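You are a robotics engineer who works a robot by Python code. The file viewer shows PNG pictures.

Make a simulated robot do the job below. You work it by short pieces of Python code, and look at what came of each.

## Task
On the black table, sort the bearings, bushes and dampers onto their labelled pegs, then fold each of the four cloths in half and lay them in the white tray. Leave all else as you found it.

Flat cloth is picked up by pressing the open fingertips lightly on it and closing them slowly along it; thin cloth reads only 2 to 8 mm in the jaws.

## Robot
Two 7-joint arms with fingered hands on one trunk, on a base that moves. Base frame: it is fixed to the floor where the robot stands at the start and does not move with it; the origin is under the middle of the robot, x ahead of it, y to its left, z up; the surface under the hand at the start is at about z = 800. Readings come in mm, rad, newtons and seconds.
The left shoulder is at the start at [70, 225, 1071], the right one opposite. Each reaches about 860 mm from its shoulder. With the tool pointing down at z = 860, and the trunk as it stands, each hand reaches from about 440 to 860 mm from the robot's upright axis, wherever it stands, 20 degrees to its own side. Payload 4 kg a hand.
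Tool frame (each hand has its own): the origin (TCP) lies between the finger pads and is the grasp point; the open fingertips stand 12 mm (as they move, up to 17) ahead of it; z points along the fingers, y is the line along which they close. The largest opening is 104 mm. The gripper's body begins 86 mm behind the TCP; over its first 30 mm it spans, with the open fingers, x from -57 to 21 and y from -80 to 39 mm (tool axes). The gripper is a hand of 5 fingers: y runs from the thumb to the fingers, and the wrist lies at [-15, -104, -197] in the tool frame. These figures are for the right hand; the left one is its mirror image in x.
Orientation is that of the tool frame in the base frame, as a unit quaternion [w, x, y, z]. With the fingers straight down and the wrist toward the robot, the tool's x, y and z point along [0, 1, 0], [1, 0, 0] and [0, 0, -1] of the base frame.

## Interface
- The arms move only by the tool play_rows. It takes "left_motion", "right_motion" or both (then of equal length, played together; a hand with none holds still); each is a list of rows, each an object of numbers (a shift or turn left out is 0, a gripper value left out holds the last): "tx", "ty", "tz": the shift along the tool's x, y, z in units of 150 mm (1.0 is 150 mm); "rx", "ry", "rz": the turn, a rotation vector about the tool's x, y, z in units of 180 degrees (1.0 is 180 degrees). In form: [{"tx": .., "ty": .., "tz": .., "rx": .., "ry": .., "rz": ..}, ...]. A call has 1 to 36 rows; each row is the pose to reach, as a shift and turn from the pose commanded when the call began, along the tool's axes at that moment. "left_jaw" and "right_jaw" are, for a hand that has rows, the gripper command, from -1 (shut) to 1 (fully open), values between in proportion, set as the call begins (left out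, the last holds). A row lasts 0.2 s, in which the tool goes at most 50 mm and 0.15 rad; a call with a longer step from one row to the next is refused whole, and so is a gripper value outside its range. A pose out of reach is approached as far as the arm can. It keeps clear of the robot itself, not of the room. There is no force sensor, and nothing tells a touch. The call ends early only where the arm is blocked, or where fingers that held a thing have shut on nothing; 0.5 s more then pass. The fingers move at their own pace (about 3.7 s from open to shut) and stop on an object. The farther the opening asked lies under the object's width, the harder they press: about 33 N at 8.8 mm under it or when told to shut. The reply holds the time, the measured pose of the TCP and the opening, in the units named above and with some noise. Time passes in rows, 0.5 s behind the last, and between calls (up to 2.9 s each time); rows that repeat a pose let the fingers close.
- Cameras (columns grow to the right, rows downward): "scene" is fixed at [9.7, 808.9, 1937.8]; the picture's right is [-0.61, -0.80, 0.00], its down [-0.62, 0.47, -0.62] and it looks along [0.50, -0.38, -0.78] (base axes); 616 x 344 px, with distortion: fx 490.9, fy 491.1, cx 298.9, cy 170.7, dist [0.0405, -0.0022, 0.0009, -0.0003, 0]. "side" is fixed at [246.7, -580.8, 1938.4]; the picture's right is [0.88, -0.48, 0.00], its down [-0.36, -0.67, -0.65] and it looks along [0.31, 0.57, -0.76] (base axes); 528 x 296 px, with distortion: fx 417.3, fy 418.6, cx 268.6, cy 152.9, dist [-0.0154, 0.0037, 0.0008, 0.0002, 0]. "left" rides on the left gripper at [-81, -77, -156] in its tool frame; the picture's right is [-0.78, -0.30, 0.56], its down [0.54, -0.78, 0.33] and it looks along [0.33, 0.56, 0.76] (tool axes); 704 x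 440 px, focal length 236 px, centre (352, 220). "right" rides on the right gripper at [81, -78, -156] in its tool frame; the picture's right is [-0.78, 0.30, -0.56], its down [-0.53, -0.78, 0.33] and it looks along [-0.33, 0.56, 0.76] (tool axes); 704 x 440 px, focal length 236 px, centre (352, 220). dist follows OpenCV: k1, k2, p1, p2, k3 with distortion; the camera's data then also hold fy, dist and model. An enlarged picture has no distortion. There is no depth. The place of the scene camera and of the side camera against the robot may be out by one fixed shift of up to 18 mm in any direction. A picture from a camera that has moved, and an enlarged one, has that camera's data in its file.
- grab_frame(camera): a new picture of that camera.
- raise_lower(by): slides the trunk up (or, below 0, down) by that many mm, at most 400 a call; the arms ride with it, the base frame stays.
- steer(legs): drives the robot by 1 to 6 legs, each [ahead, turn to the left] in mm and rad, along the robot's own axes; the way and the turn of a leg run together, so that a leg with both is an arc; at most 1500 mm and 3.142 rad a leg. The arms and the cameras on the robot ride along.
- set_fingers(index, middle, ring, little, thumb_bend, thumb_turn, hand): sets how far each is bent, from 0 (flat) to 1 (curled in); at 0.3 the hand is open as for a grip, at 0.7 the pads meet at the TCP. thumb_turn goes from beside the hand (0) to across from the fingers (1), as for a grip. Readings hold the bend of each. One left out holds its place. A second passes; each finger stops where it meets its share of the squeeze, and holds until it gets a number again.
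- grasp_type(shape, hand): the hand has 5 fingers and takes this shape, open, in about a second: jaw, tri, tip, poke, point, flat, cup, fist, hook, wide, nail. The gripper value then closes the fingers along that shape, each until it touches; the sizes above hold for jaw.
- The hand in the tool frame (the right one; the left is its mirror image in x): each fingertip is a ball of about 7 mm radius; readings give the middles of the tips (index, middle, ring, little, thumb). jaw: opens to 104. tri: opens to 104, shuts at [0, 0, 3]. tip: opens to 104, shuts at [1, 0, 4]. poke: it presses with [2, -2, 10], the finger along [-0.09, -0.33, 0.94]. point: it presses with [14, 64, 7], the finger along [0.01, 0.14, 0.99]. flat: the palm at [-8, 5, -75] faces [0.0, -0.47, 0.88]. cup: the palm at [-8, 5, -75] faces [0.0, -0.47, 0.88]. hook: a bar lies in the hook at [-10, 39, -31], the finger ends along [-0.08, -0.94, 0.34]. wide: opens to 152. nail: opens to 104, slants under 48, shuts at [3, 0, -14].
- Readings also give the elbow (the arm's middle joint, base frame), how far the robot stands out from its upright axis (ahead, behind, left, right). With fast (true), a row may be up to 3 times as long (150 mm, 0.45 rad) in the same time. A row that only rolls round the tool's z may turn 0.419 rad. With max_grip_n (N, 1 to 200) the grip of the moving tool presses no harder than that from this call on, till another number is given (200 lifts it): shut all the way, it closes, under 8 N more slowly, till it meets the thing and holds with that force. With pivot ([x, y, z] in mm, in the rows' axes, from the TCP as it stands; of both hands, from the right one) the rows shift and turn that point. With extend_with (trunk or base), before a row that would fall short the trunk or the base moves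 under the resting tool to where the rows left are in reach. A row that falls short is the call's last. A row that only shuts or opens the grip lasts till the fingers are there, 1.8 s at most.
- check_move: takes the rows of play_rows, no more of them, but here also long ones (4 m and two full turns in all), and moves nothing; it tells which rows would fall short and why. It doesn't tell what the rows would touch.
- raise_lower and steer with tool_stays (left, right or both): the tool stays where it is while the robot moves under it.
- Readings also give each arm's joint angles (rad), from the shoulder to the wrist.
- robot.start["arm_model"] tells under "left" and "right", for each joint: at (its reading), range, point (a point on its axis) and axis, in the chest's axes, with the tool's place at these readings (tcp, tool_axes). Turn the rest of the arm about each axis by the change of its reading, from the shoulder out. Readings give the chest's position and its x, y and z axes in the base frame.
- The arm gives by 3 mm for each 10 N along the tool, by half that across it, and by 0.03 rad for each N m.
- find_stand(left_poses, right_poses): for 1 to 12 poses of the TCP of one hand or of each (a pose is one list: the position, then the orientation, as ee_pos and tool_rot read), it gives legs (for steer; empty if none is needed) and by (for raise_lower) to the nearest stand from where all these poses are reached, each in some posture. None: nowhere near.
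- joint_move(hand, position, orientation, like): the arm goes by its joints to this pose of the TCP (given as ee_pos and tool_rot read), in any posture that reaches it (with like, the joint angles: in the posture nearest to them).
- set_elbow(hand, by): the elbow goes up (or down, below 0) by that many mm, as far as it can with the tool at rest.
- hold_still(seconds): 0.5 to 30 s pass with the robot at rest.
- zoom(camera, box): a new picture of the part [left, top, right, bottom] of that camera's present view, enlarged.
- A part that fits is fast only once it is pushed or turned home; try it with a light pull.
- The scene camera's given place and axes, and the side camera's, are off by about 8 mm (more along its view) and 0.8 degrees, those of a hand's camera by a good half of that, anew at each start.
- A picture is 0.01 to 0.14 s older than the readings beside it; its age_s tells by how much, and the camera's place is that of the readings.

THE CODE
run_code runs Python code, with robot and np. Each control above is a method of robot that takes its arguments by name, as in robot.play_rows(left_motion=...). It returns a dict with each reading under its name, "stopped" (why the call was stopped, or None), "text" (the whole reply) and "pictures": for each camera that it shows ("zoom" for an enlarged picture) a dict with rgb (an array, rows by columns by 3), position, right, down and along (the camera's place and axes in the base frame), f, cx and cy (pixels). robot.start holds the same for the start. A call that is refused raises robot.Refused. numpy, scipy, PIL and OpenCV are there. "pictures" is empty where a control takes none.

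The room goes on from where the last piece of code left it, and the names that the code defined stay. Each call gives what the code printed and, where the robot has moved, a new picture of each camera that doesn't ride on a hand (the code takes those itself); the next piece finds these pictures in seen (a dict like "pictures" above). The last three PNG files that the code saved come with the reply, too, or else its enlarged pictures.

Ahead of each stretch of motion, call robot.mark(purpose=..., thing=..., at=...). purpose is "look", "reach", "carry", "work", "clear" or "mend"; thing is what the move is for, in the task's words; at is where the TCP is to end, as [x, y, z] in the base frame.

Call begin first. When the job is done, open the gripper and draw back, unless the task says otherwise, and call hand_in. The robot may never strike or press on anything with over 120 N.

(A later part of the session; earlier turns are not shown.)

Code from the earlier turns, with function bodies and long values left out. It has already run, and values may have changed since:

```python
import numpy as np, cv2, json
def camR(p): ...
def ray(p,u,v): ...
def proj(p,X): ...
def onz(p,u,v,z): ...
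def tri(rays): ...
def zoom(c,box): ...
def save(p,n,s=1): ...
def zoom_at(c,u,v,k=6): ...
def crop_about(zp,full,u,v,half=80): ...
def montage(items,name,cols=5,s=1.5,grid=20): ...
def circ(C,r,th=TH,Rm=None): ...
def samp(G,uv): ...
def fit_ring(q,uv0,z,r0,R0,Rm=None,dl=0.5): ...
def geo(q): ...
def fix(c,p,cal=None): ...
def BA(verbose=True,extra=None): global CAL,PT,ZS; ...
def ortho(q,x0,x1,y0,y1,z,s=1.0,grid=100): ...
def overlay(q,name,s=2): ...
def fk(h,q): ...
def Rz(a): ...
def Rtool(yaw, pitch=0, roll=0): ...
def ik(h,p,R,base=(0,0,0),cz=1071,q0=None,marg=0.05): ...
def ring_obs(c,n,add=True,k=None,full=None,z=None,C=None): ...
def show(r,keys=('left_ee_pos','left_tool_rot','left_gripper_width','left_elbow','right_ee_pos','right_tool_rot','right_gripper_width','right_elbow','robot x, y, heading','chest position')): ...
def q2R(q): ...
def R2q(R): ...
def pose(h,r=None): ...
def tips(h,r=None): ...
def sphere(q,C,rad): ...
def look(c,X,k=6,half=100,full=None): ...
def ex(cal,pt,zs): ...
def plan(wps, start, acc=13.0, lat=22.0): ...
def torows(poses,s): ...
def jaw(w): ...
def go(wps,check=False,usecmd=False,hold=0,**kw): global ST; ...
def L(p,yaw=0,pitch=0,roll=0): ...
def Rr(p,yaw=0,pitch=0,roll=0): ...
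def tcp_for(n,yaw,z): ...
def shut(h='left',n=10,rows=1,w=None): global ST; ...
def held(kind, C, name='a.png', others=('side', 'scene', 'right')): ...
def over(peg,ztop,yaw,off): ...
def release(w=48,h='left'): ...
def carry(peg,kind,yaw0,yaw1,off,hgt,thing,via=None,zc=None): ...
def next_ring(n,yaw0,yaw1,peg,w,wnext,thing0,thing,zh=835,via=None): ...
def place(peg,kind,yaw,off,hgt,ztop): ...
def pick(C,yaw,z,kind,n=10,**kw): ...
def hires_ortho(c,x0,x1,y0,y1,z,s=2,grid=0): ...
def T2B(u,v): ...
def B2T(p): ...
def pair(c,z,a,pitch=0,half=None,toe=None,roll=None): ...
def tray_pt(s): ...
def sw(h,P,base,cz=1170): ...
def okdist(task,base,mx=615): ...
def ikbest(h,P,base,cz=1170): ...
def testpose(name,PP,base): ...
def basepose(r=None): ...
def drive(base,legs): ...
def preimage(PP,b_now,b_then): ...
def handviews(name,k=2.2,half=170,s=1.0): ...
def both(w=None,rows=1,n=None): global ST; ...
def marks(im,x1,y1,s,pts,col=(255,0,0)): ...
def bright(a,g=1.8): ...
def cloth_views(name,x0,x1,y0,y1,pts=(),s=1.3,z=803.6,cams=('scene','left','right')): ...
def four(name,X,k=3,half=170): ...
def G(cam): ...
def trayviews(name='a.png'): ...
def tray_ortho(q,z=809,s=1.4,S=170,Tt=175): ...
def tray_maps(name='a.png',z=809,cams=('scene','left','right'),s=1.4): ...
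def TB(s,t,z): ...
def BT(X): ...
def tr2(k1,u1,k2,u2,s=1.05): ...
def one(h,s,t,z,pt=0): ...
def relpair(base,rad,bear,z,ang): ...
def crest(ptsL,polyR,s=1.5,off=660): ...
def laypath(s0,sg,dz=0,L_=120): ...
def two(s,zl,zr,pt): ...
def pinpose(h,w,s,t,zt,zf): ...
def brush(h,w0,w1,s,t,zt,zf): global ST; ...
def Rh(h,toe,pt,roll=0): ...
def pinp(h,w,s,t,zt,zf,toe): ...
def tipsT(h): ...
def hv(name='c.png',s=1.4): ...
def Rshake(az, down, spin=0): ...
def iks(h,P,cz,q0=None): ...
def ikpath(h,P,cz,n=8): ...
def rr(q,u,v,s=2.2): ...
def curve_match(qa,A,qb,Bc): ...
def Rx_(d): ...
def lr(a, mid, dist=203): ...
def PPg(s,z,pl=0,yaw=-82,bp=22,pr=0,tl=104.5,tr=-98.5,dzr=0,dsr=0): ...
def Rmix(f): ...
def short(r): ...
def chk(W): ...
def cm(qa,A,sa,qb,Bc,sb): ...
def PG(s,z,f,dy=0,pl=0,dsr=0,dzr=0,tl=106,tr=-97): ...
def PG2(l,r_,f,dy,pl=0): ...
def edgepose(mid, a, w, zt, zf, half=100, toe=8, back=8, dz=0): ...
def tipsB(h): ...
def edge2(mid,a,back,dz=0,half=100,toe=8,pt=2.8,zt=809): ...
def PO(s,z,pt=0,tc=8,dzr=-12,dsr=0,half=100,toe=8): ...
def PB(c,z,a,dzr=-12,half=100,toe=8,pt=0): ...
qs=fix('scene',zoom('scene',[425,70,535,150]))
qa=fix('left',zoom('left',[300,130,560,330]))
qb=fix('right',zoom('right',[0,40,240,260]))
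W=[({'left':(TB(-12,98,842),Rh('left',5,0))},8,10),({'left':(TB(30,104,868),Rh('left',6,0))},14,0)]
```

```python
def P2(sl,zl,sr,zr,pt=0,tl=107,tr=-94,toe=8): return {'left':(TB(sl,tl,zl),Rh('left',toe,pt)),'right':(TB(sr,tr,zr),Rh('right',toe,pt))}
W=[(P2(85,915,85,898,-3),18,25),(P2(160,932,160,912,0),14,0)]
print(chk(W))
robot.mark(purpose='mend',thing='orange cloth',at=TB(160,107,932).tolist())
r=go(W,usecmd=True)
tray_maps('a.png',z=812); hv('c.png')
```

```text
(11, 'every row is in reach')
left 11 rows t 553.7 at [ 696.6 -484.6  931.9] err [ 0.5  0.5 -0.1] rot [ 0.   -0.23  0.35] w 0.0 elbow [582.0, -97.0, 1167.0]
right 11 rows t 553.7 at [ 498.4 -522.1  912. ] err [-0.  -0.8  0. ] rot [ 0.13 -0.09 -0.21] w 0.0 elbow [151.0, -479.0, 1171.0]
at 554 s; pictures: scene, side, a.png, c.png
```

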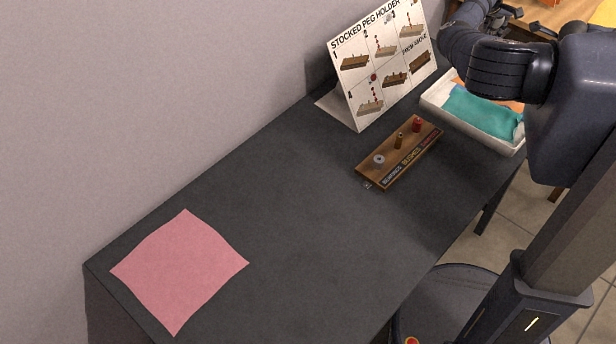

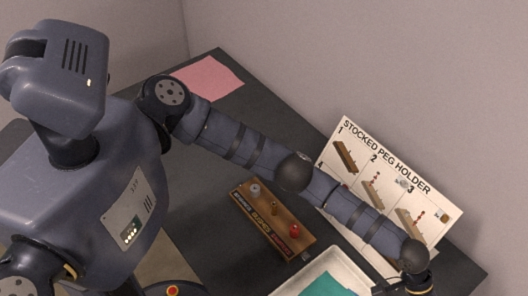

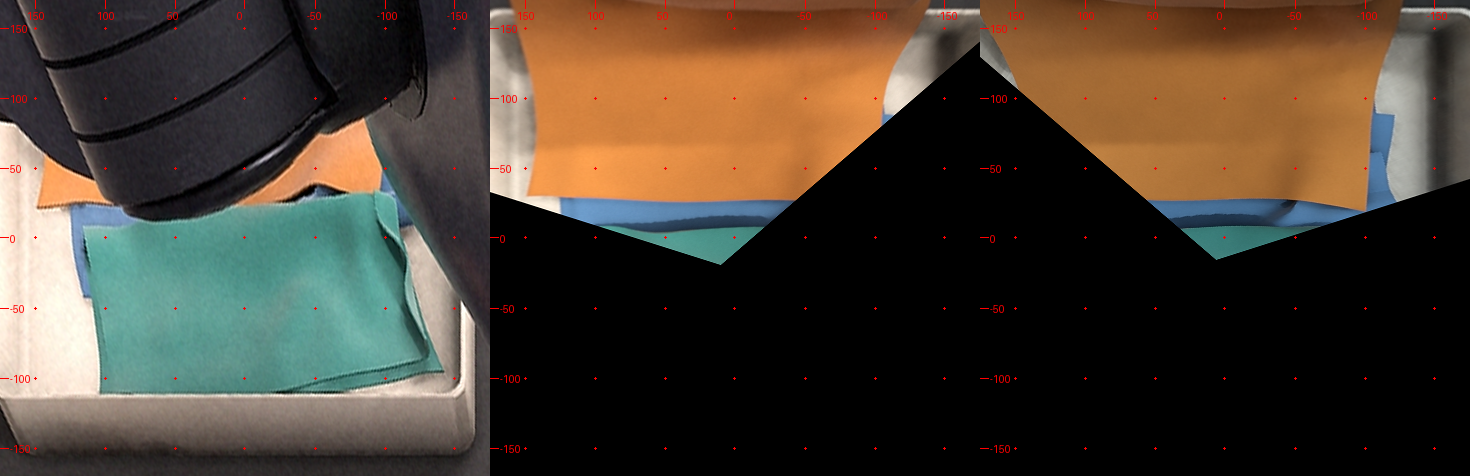

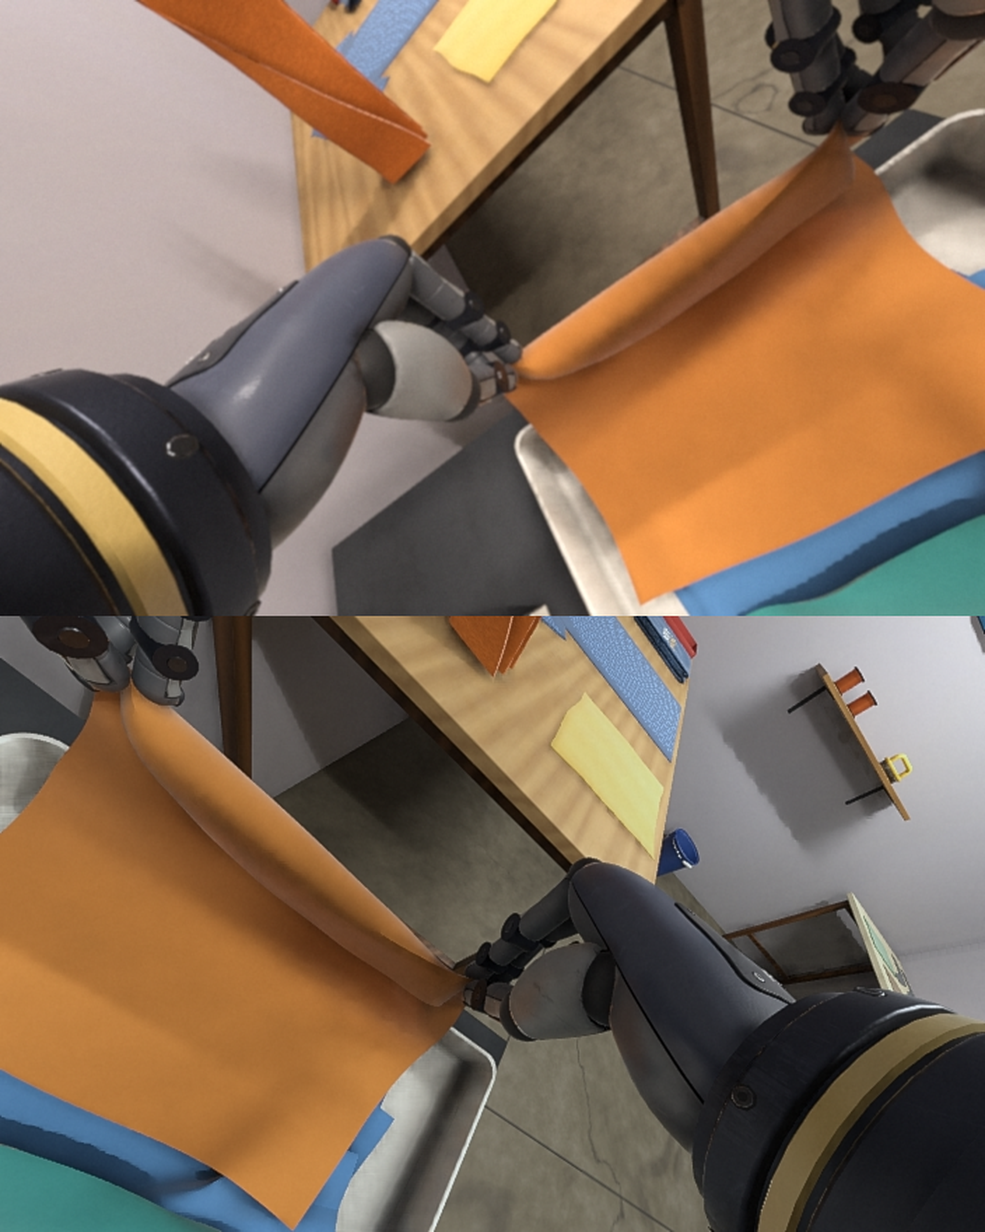

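```python
W=[(P2(115,990,115,975,0,tl=104,tr=-97),20,30),(P2(45,1052,45,1039,0,tl=103,tr=-98),16,20),(P2(-12,1058,-12,1045,0,tl=103,tr=-98),12,0)]
print(chk(W))
robot.mark(purpose='mend',thing='orange cloth',at=TB(-12,103,1058).tolist())
r=go(W,usecmd=True)
hv('c.png')
qs=fix('scene',zoom('scene',[405,15,575,165])); save(qs['rgb'],'a.png',2)
qd=fix('side',zoom('side',[230,170,460,296])); save(qd['rgb'],'b.png',2)
```

```text
(16, 'every row is in reach')
left 16 rows t 557.8 at [ 660.8 -316.6 1057.6] err [-0.3  0.  -0.4] rot [-0.11 -0.23  0.46] w 0.0 elbow [653.0, 89.0, 1175.0]
right 16 rows t 557.8 at [ 463.6 -352.8 1045.4] err [0.2 0.1 0.4] rot [ 0.04 -0.23 -0.1 ] w 0.0 elbow [197.0, -478.0, 1228.0]
at 559 s; pictures: scene, side, c.png, a.png, b.png
```

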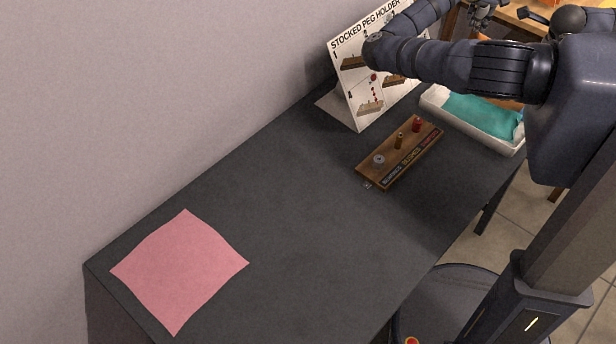

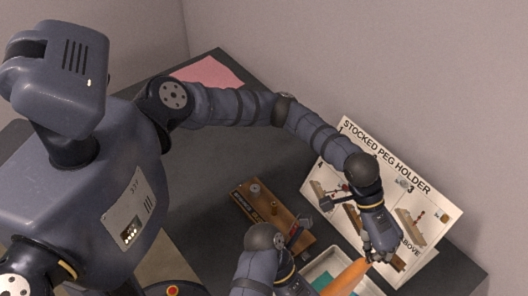

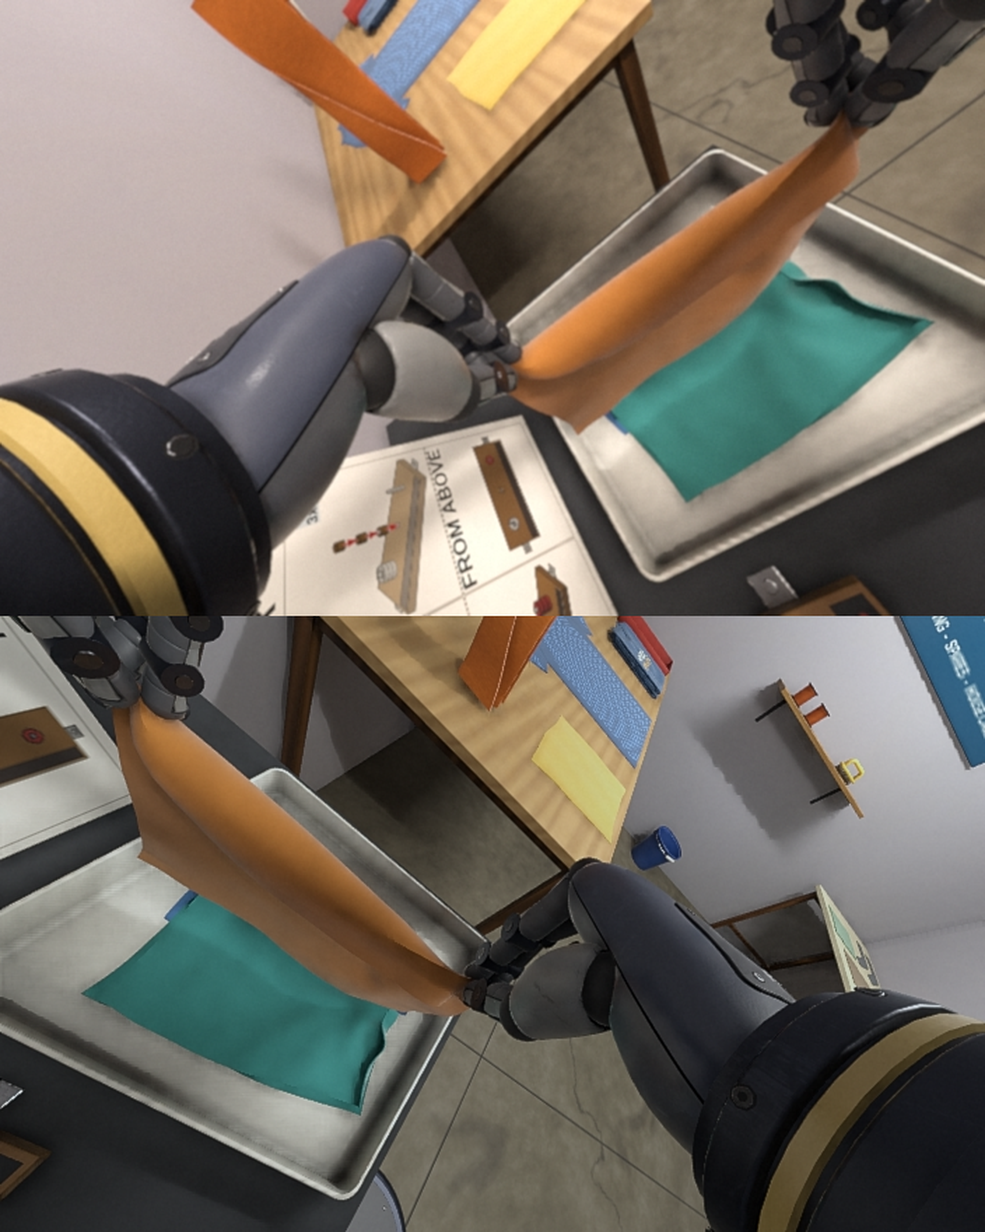

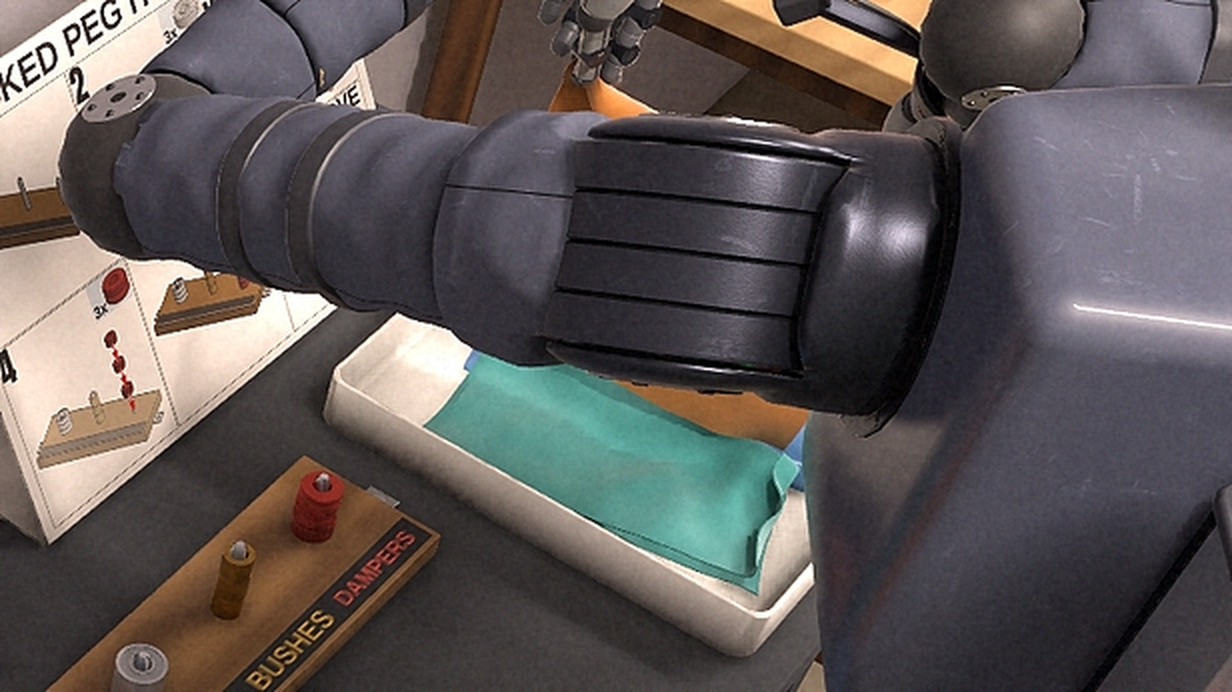

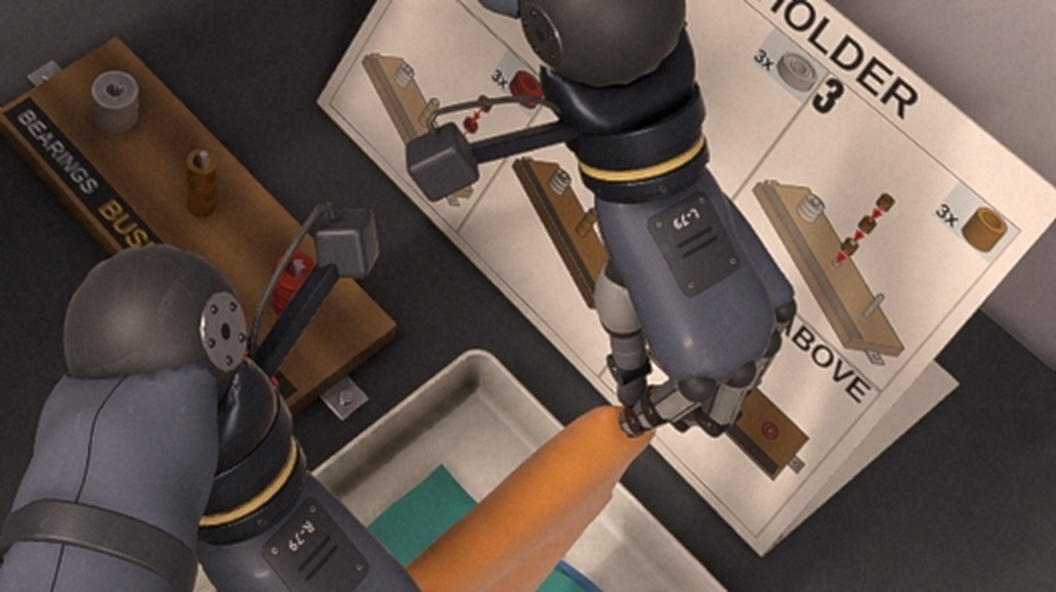

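```python
qa=fix('left',zoom('left',[370,90,640,350])); qb=fix('right',zoom('right',[60,50,360,310]))
save(qa['rgb'],'a.png',2.0); save(qb['rgb'],'b.png',2.0)
L_=G('left'); R_=G('right')
X,e=tri([rr(L_,580,433,1.4),rr(R_,140,858-616,1.4)]); print(BT(X),e)
```

```text
[-18.52017091 143.82465153 859.87927513] [1.6228668660836576, 1.6228668660838255]
at 559 s; pictures: a.png, b.png
```

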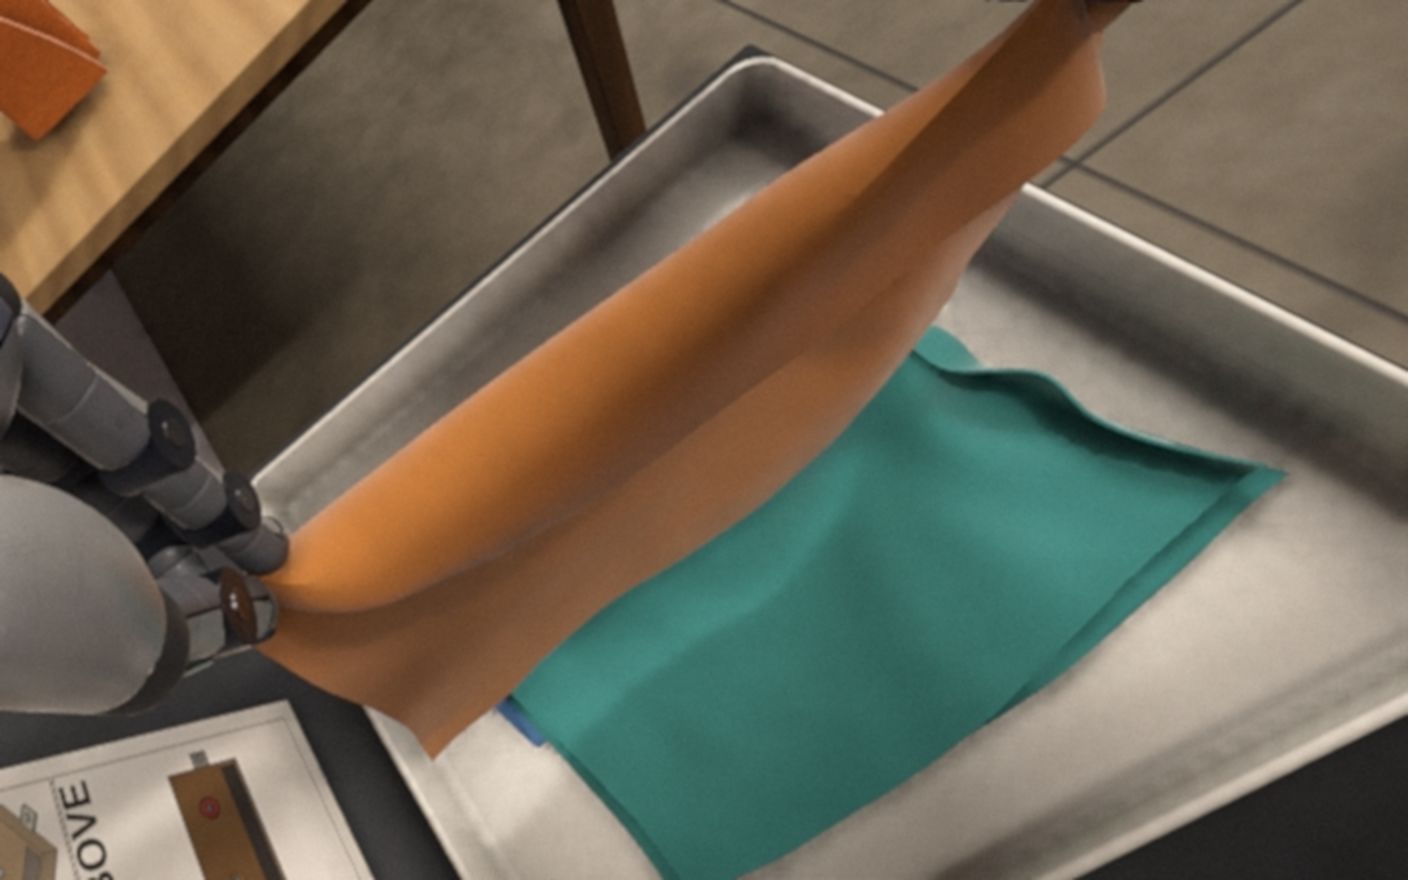

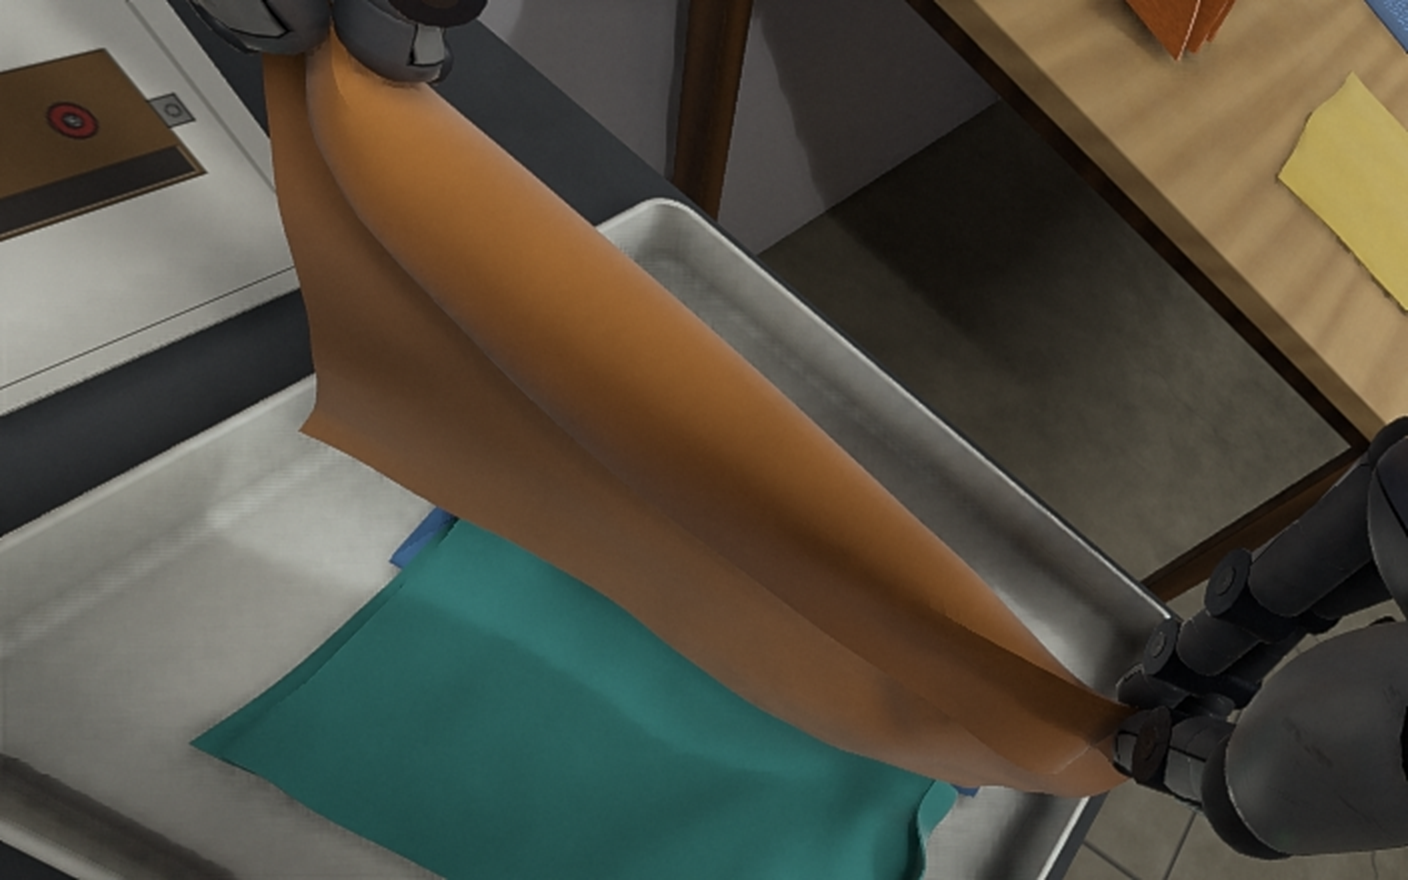

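```python
X,e=tri([rr(qa,432,758,2),rr(qb,300,432,2)]); print(BT(X),e)
hemR=[(300,432),(460,518),(600,592),(720,690),(830,745),(950,783),(1080,795)]
cm(qa,[(500,700),(600,610),(750,510),(850,420),(920,340)],2.0,qb,hemR,2.0)
qs=fix('scene',zoom('scene',[440,80,540,150])); save(qs['rgb'],'c.png',2)
cm(qa,[(300,600),(380,608),(500,550),(700,425),(850,320),(1000,205),(1100,110)],2.0,qb,[(330,30),(308,100),(350,210),(480,350),(650,500),(850,655),(1000,755),(1050,775),(1110,730)],2.0)
```

```text
[-24.8510189  148.02557223 852.52313092] [0.06748188580279105, 0.06748188580255644]
(500, 700) [([410.0, 491.0], [-26.0, 104.0, 877.0], np.float64(0.0))]
(600, 610) [([571.0, 577.0], [-21.0, 52.0, 882.0], np.float64(0.0)), ([654.0, 636.0], [50.0, 68.0, 585.0], np.float64(0.0)), ([750.0, 705.0], [-1109.0, -184.0, 5428.0], np.float64(0.5))]
(750, 510) [([581.0, 582.0], [-58.0, 11.0, 1034.0], np.float64(0.0)), ([641.0, 626.0], [-49.0, 6.0, 995.0], np.float64(0.0)), ([754.0, 707.0], [-7.0, -18.0, 817.0], np.float64(0.0))]
(850, 420) [([847.0, 750.0], [-13.0, -57.0, 866.0], np.float64(0.1))]
(920, 340) [([917.0, 773.0], [-13.0, -79.0, 898.0], np.float64(0.0))]
(300, 600) [([310.0, 93.0], [-22.0, 95.0, 1047.0], np.float64(0.1)), ([308.0, 100.0], [-21.0, 95.0, 1045.0], np.float64(0.5)), ([1091.0, 744.0], [-143.0, 2.0, 1301.0], np.float64(0.1))]
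(380, 608) [([381.0, 244.0], [-23.0, 88.0, 1017.0], np.float64(0.0)), ([1045.0, 773.0], [-144.0, 5.0, 1323.0], np.float64(0.0)), ([1050.0, 775.0], [-144.0, 5.0, 1321.0], np.float64(0.1))]
(500, 550) [([533.0, 397.0], [-23.0, 56.0, 1000.0], np.float64(0.0)), ([933.0, 710.0], [-203.0, 7.0, 1494.0], np.float64(0.0))]
(700, 425) [([650.0, 500.0], [-46.0, 10.0, 1055.0], np.float64(0.3))]
(850, 320) [([650.0, 500.0], [-63.0, -3.0, 1100.0], np.float64(0.1)), ([850.0, 655.0], [-33.0, -32.0, 1014.0], np.float64(0.3))]
(1000, 205) [([562.0, 422.0], [-74.0, -4.0, 1134.0], np.float64(0.0)), ([650.0, 500.0], [-71.0, -9.0, 1124.0], np.float64(0.3)), ([912.0, 696.0], [-46.0, -46.0, 1053.0], np.float64(0.0))]
(1100, 110) [([413.0, 278.0], [-79.0, -1.0, 1153.0], np.float64(0.0)), ([480.0, 350.0], [-78.0, -3.0, 1149.0], np.float64(0.4)), ([1028.0, 766.0], [-36.0, -78.0, 1032.0], np.float64(0.0))]
at 559 s; pictures: c.png
```

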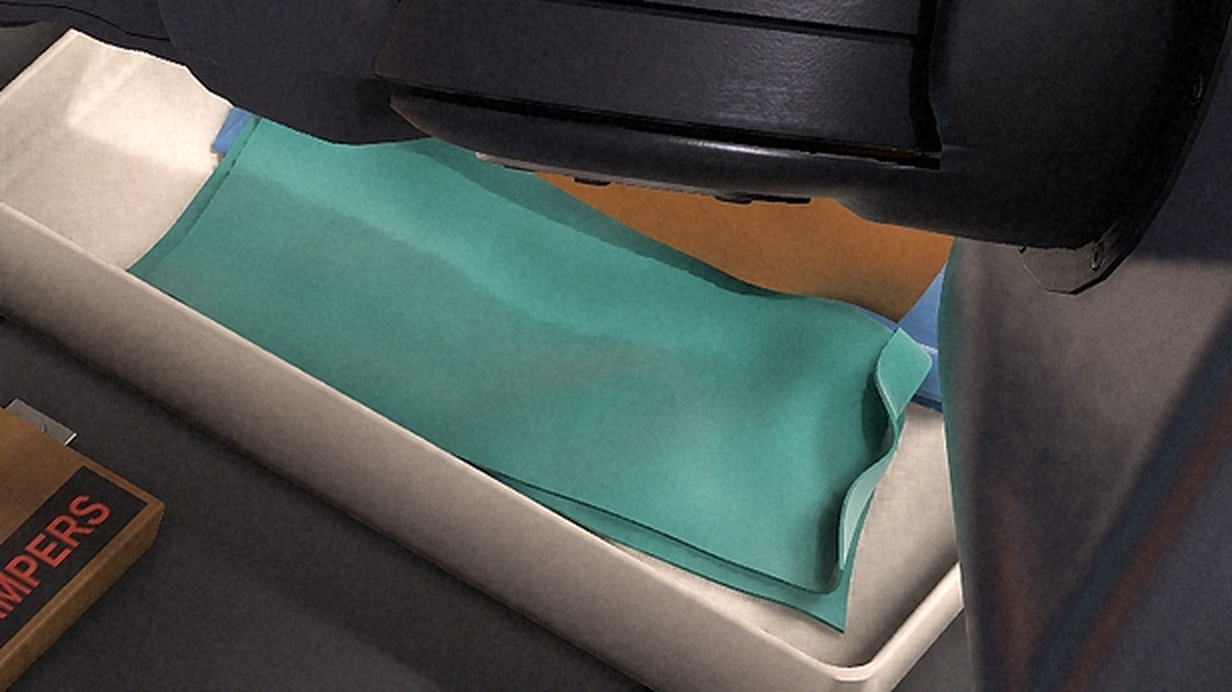

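```python
W=[(P2(-16,1056,-16,1068,0,tl=102,tr=-99),10,10),(P2(-42,1050,-42,1066,0,tl=102,tr=-99),10,0)]
print(chk(W))
robot.mark(purpose='mend',thing='orange cloth',at=TB(-42,102,1050).tolist())
r=go(W,usecmd=True)
qa=fix('left',zoom('left',[370,60,660,350])); qb=fix('right',zoom('right',[60,50,380,330]))
save(qa['rgb'],'a.png',2.0); save(qb['rgb'],'b.png',2.0)
qs=fix('scene',zoom('scene',[440,80,540,150])); save(qs['rgb'],'c.png',2)
```

```text
(6, 'every row is in reach')
left 6 rows t 561.2 at [ 654.2 -286.5 1049.1] err [-0.5  0.8 -0.9] rot [-0.11 -0.23  0.01] w 0.0 elbow [653.0, 122.0, 1179.0]
right 6 rows t 561.2 at [ 457.3 -323.9 1066.5] err [ 0.3 -0.3  0.5] rot [ 0.04 -0.23 -0.21] w 0.0 elbow [220.0, -475.0, 1278.0]
at 562 s; pictures: scene, side, a.png, b.png, c.png
```

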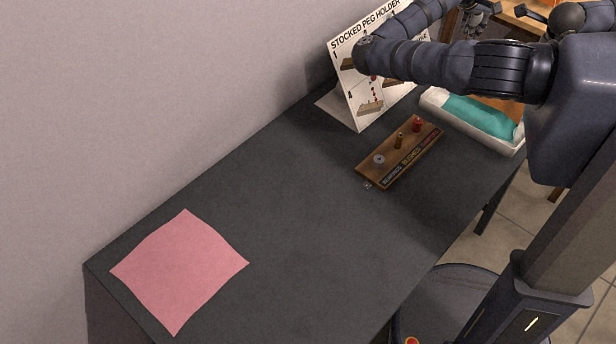

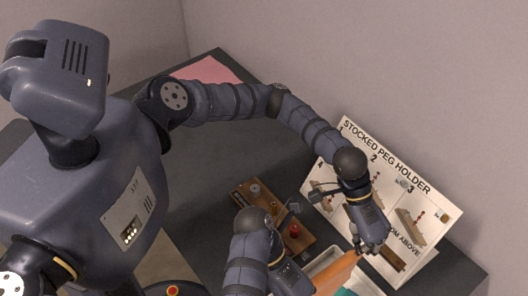

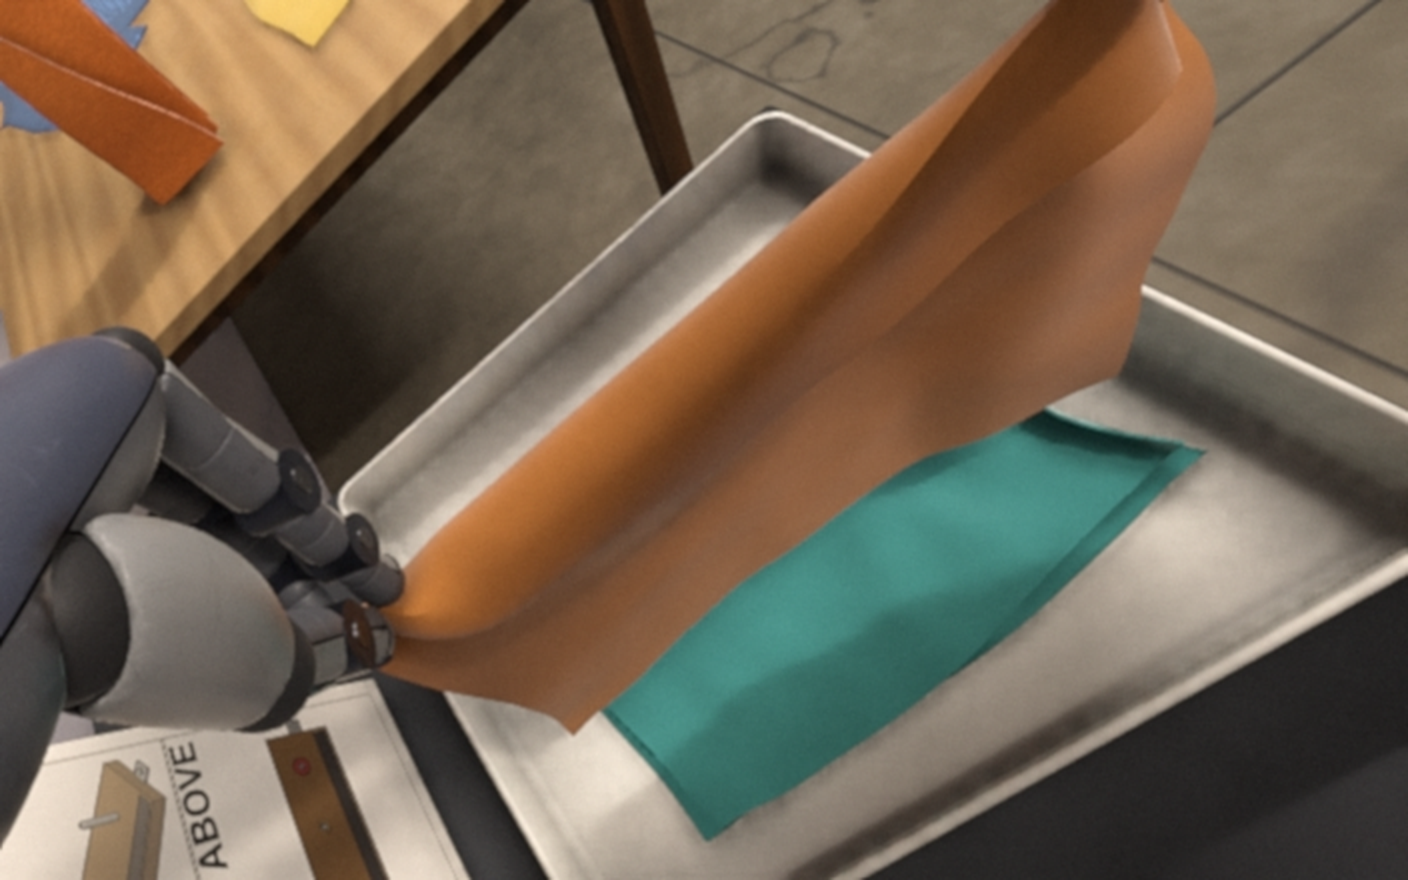

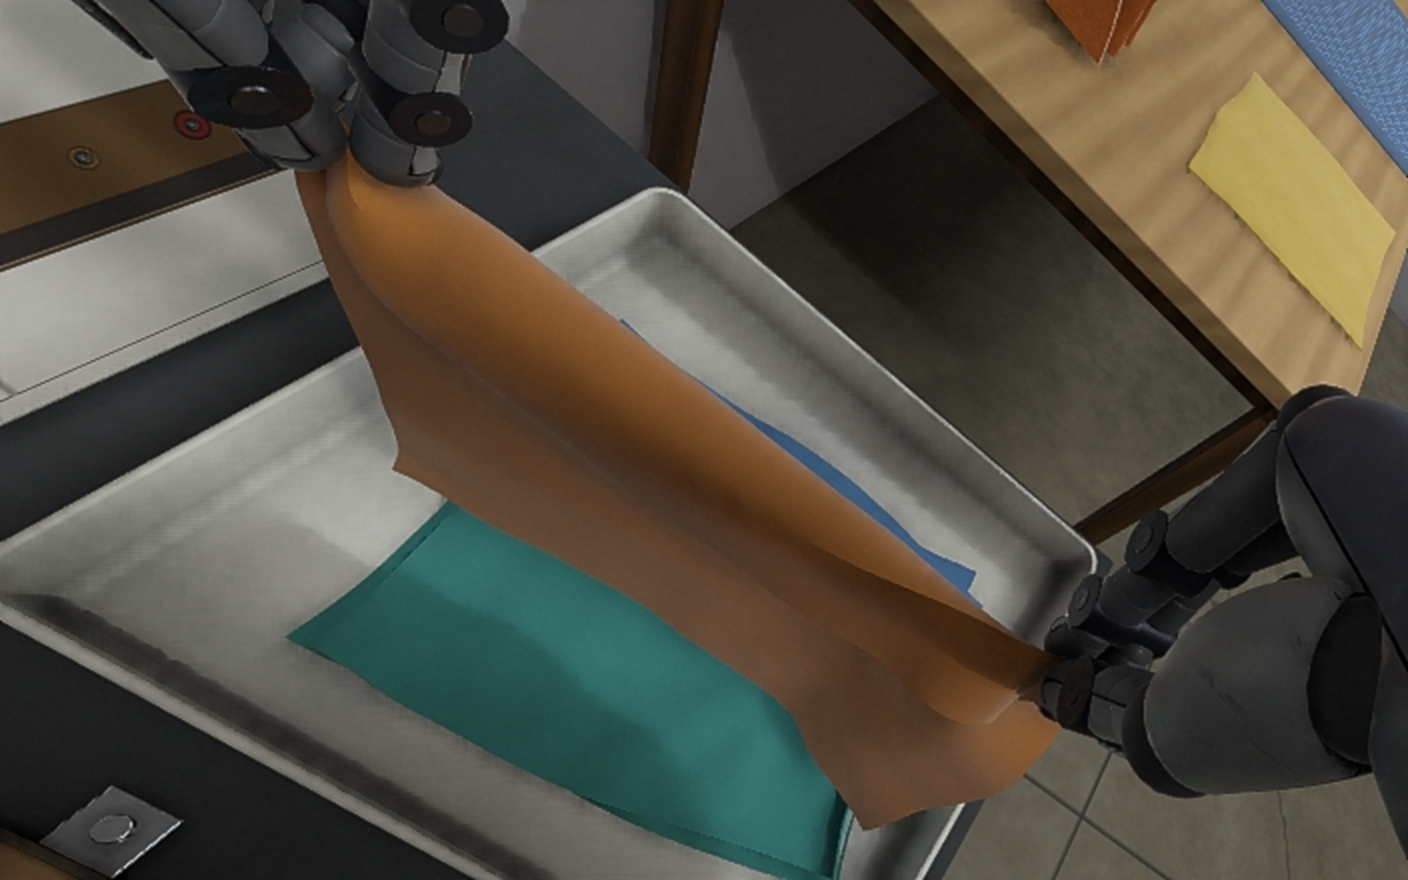

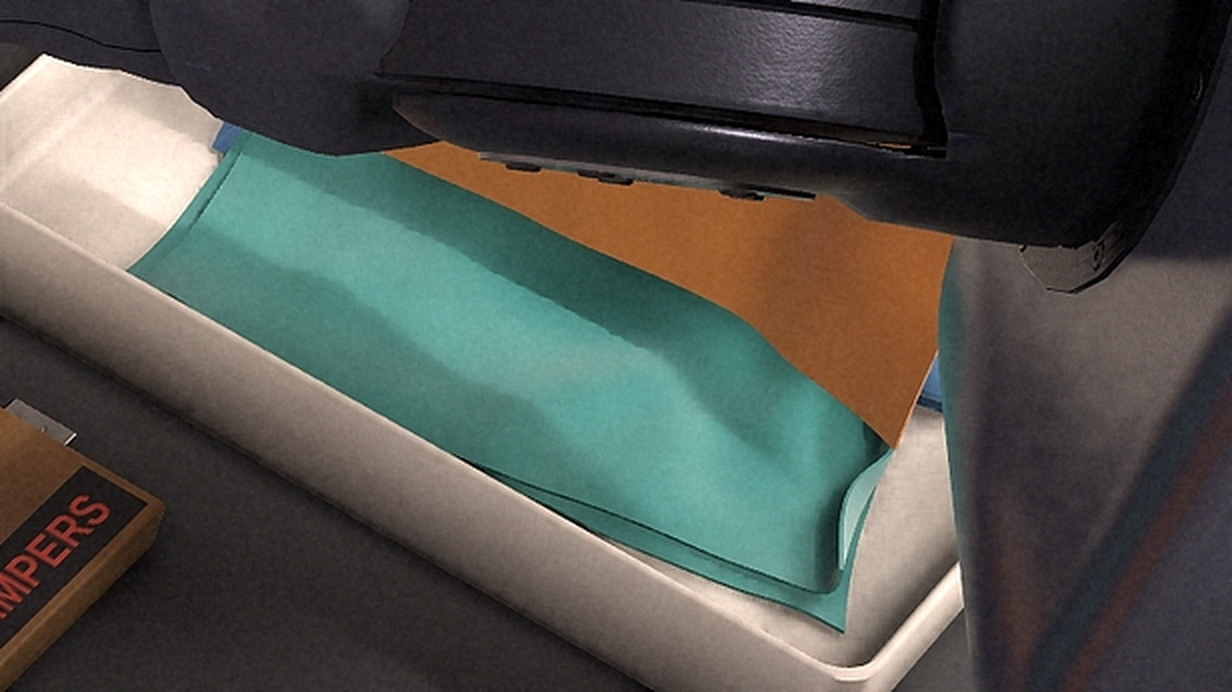

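```python
for a_,b_ in [((576,735),(393,468)),((1119,375),(864,830))]:
    X,e=tri([rr(qa,*a_,2),rr(qb,*b_,2)]); print(BT(X).round(1),np.round(e,1))
X,e=tri([rr(qa,1119,375,2),rr(qs,893,448,2)]); print(BT(X).round(1),np.round(e,1))
hemS=[(385,152),(500,205),(600,253),(745,318),(800,375),(893,448)]
cm(qb,[(500,533),(600,582),(700,645),(785,705),(820,770)],2.0,qs,hemS,2.0)
```

```text
[-50.8 117.9 850.4] [3.3 3.3]
[ -65.6 -118.8  873.6] [1.8 1.8]
[ -60.9 -126.   855.4] [1.3 1.3]
(500, 533) [([385.0, 152.0], [-44.0, 67.0, 848.0], np.float64(8.3))]
(600, 582) [([456.0, 185.0], [-37.0, 36.0, 842.0], np.float64(0.1))]
(700, 645) [([597.0, 251.0], [-35.0, -13.0, 844.0], np.float64(0.2)), ([600.0, 253.0], [-35.0, -14.0, 844.0], np.float64(0.3))]
(785, 705) [([735.0, 314.0], [-37.0, -60.0, 850.0], np.float64(0.1))]
(820, 770) [([803.0, 378.0], [-53.0, -91.0, 855.0], np.float64(0.0))]
at 562 s; pictures: none, as the robot has not moved
```

```python
def P3(s,zl,pt=0,dz=15,tl=107,tr=-94,ds=0): return P2(s,zl,s+ds,zl+dz,pt,tl,tr)
W=[(P3(-22,1022,tl=105,tr=-96),12,12),(P3(25,988),14,20),(P3(75,945),14,20),(P3(118,910),12,0)]
print(chk(W))
robot.mark(purpose='mend',thing='orange cloth',at=TB(118,107,910).tolist())
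r=go(W,usecmd=True)
tray_maps('a.png',z=815); hv('c.png')
```

```text
(17, 'every row is in reach')
left 17 rows t 566.2 at [ 689.2 -442.9  909.6] err [ 0.7  0.8 -0.4] rot [-0.11 -0.12  0.01] w 0.0 elbow [599.0, -45.0, 1140.0]
right 17 rows t 566.2 at [ 490.3 -480.1  925.4] err [-0.5 -0.1  0.4] rot [ 0.13 -0.09 -0.1 ] w 0.0 elbow [172.0, -494.0, 1231.0]
at 566 s; pictures: scene, side, a.png, c.png
```

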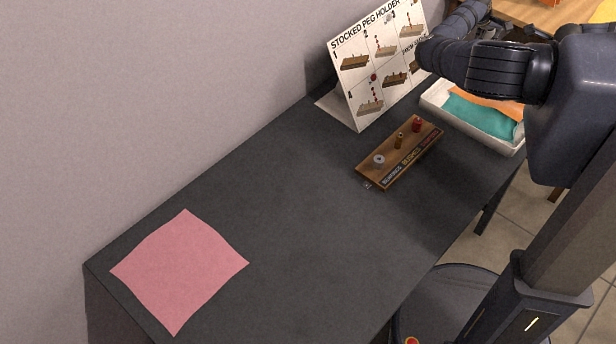

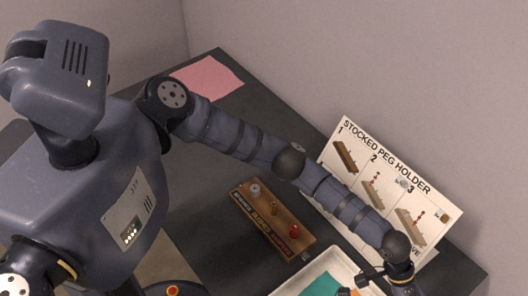

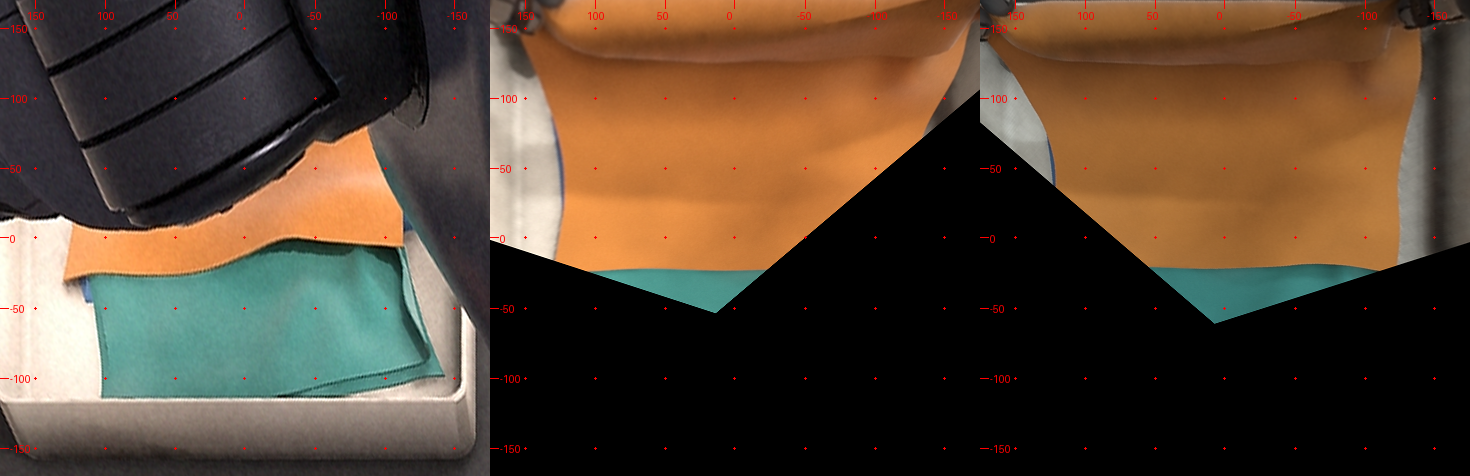

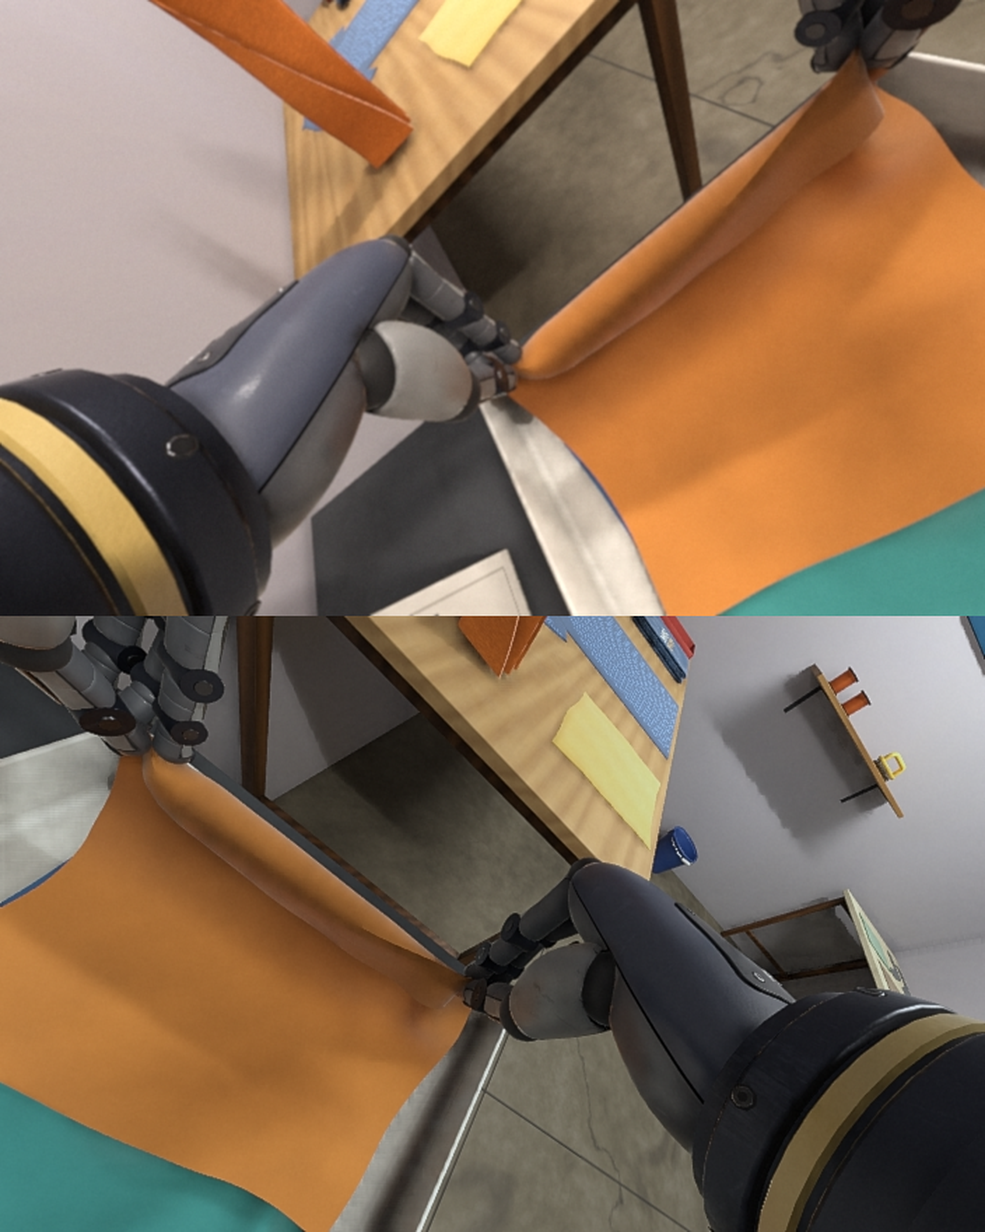

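```python
W=[(P3(140,903),10,6),(P3(95,903,-8,dz=14),16,25),(P3(45,886,-16,dz=13,ds=-5),14,15),(P3(24,866,-20,dz=10,ds=-8),10,0)]
print(chk(W))
robot.mark(purpose='mend',thing='orange cloth',at=TB(24,107,866).tolist())
r=go(W,usecmd=True)
tray_maps('a.png',z=820); hv('c.png')
qs=fix('scene',zoom('scene',[430,70,540,150])); save(qs['rgb'],'b.png',2)
```

```text
(14, 'every row is in reach')
left 14 rows t 569.9 at [ 672.2 -351.   865.4] err [ 0.6  0.3 -0.6] rot [-0.16 -0.1   0.03] w 0.0 elbow [604.0, -25.0, 1135.0]
right 14 rows t 569.9 at [ 472.6 -380.1  876. ] err [ 0.2 -0.4  0. ] rot [-0.16 -0.11  0.05] w 0.0 elbow [171.0, -481.0, 1195.0]
at 570 s; pictures: scene, side, a.png, c.png, b.png
```

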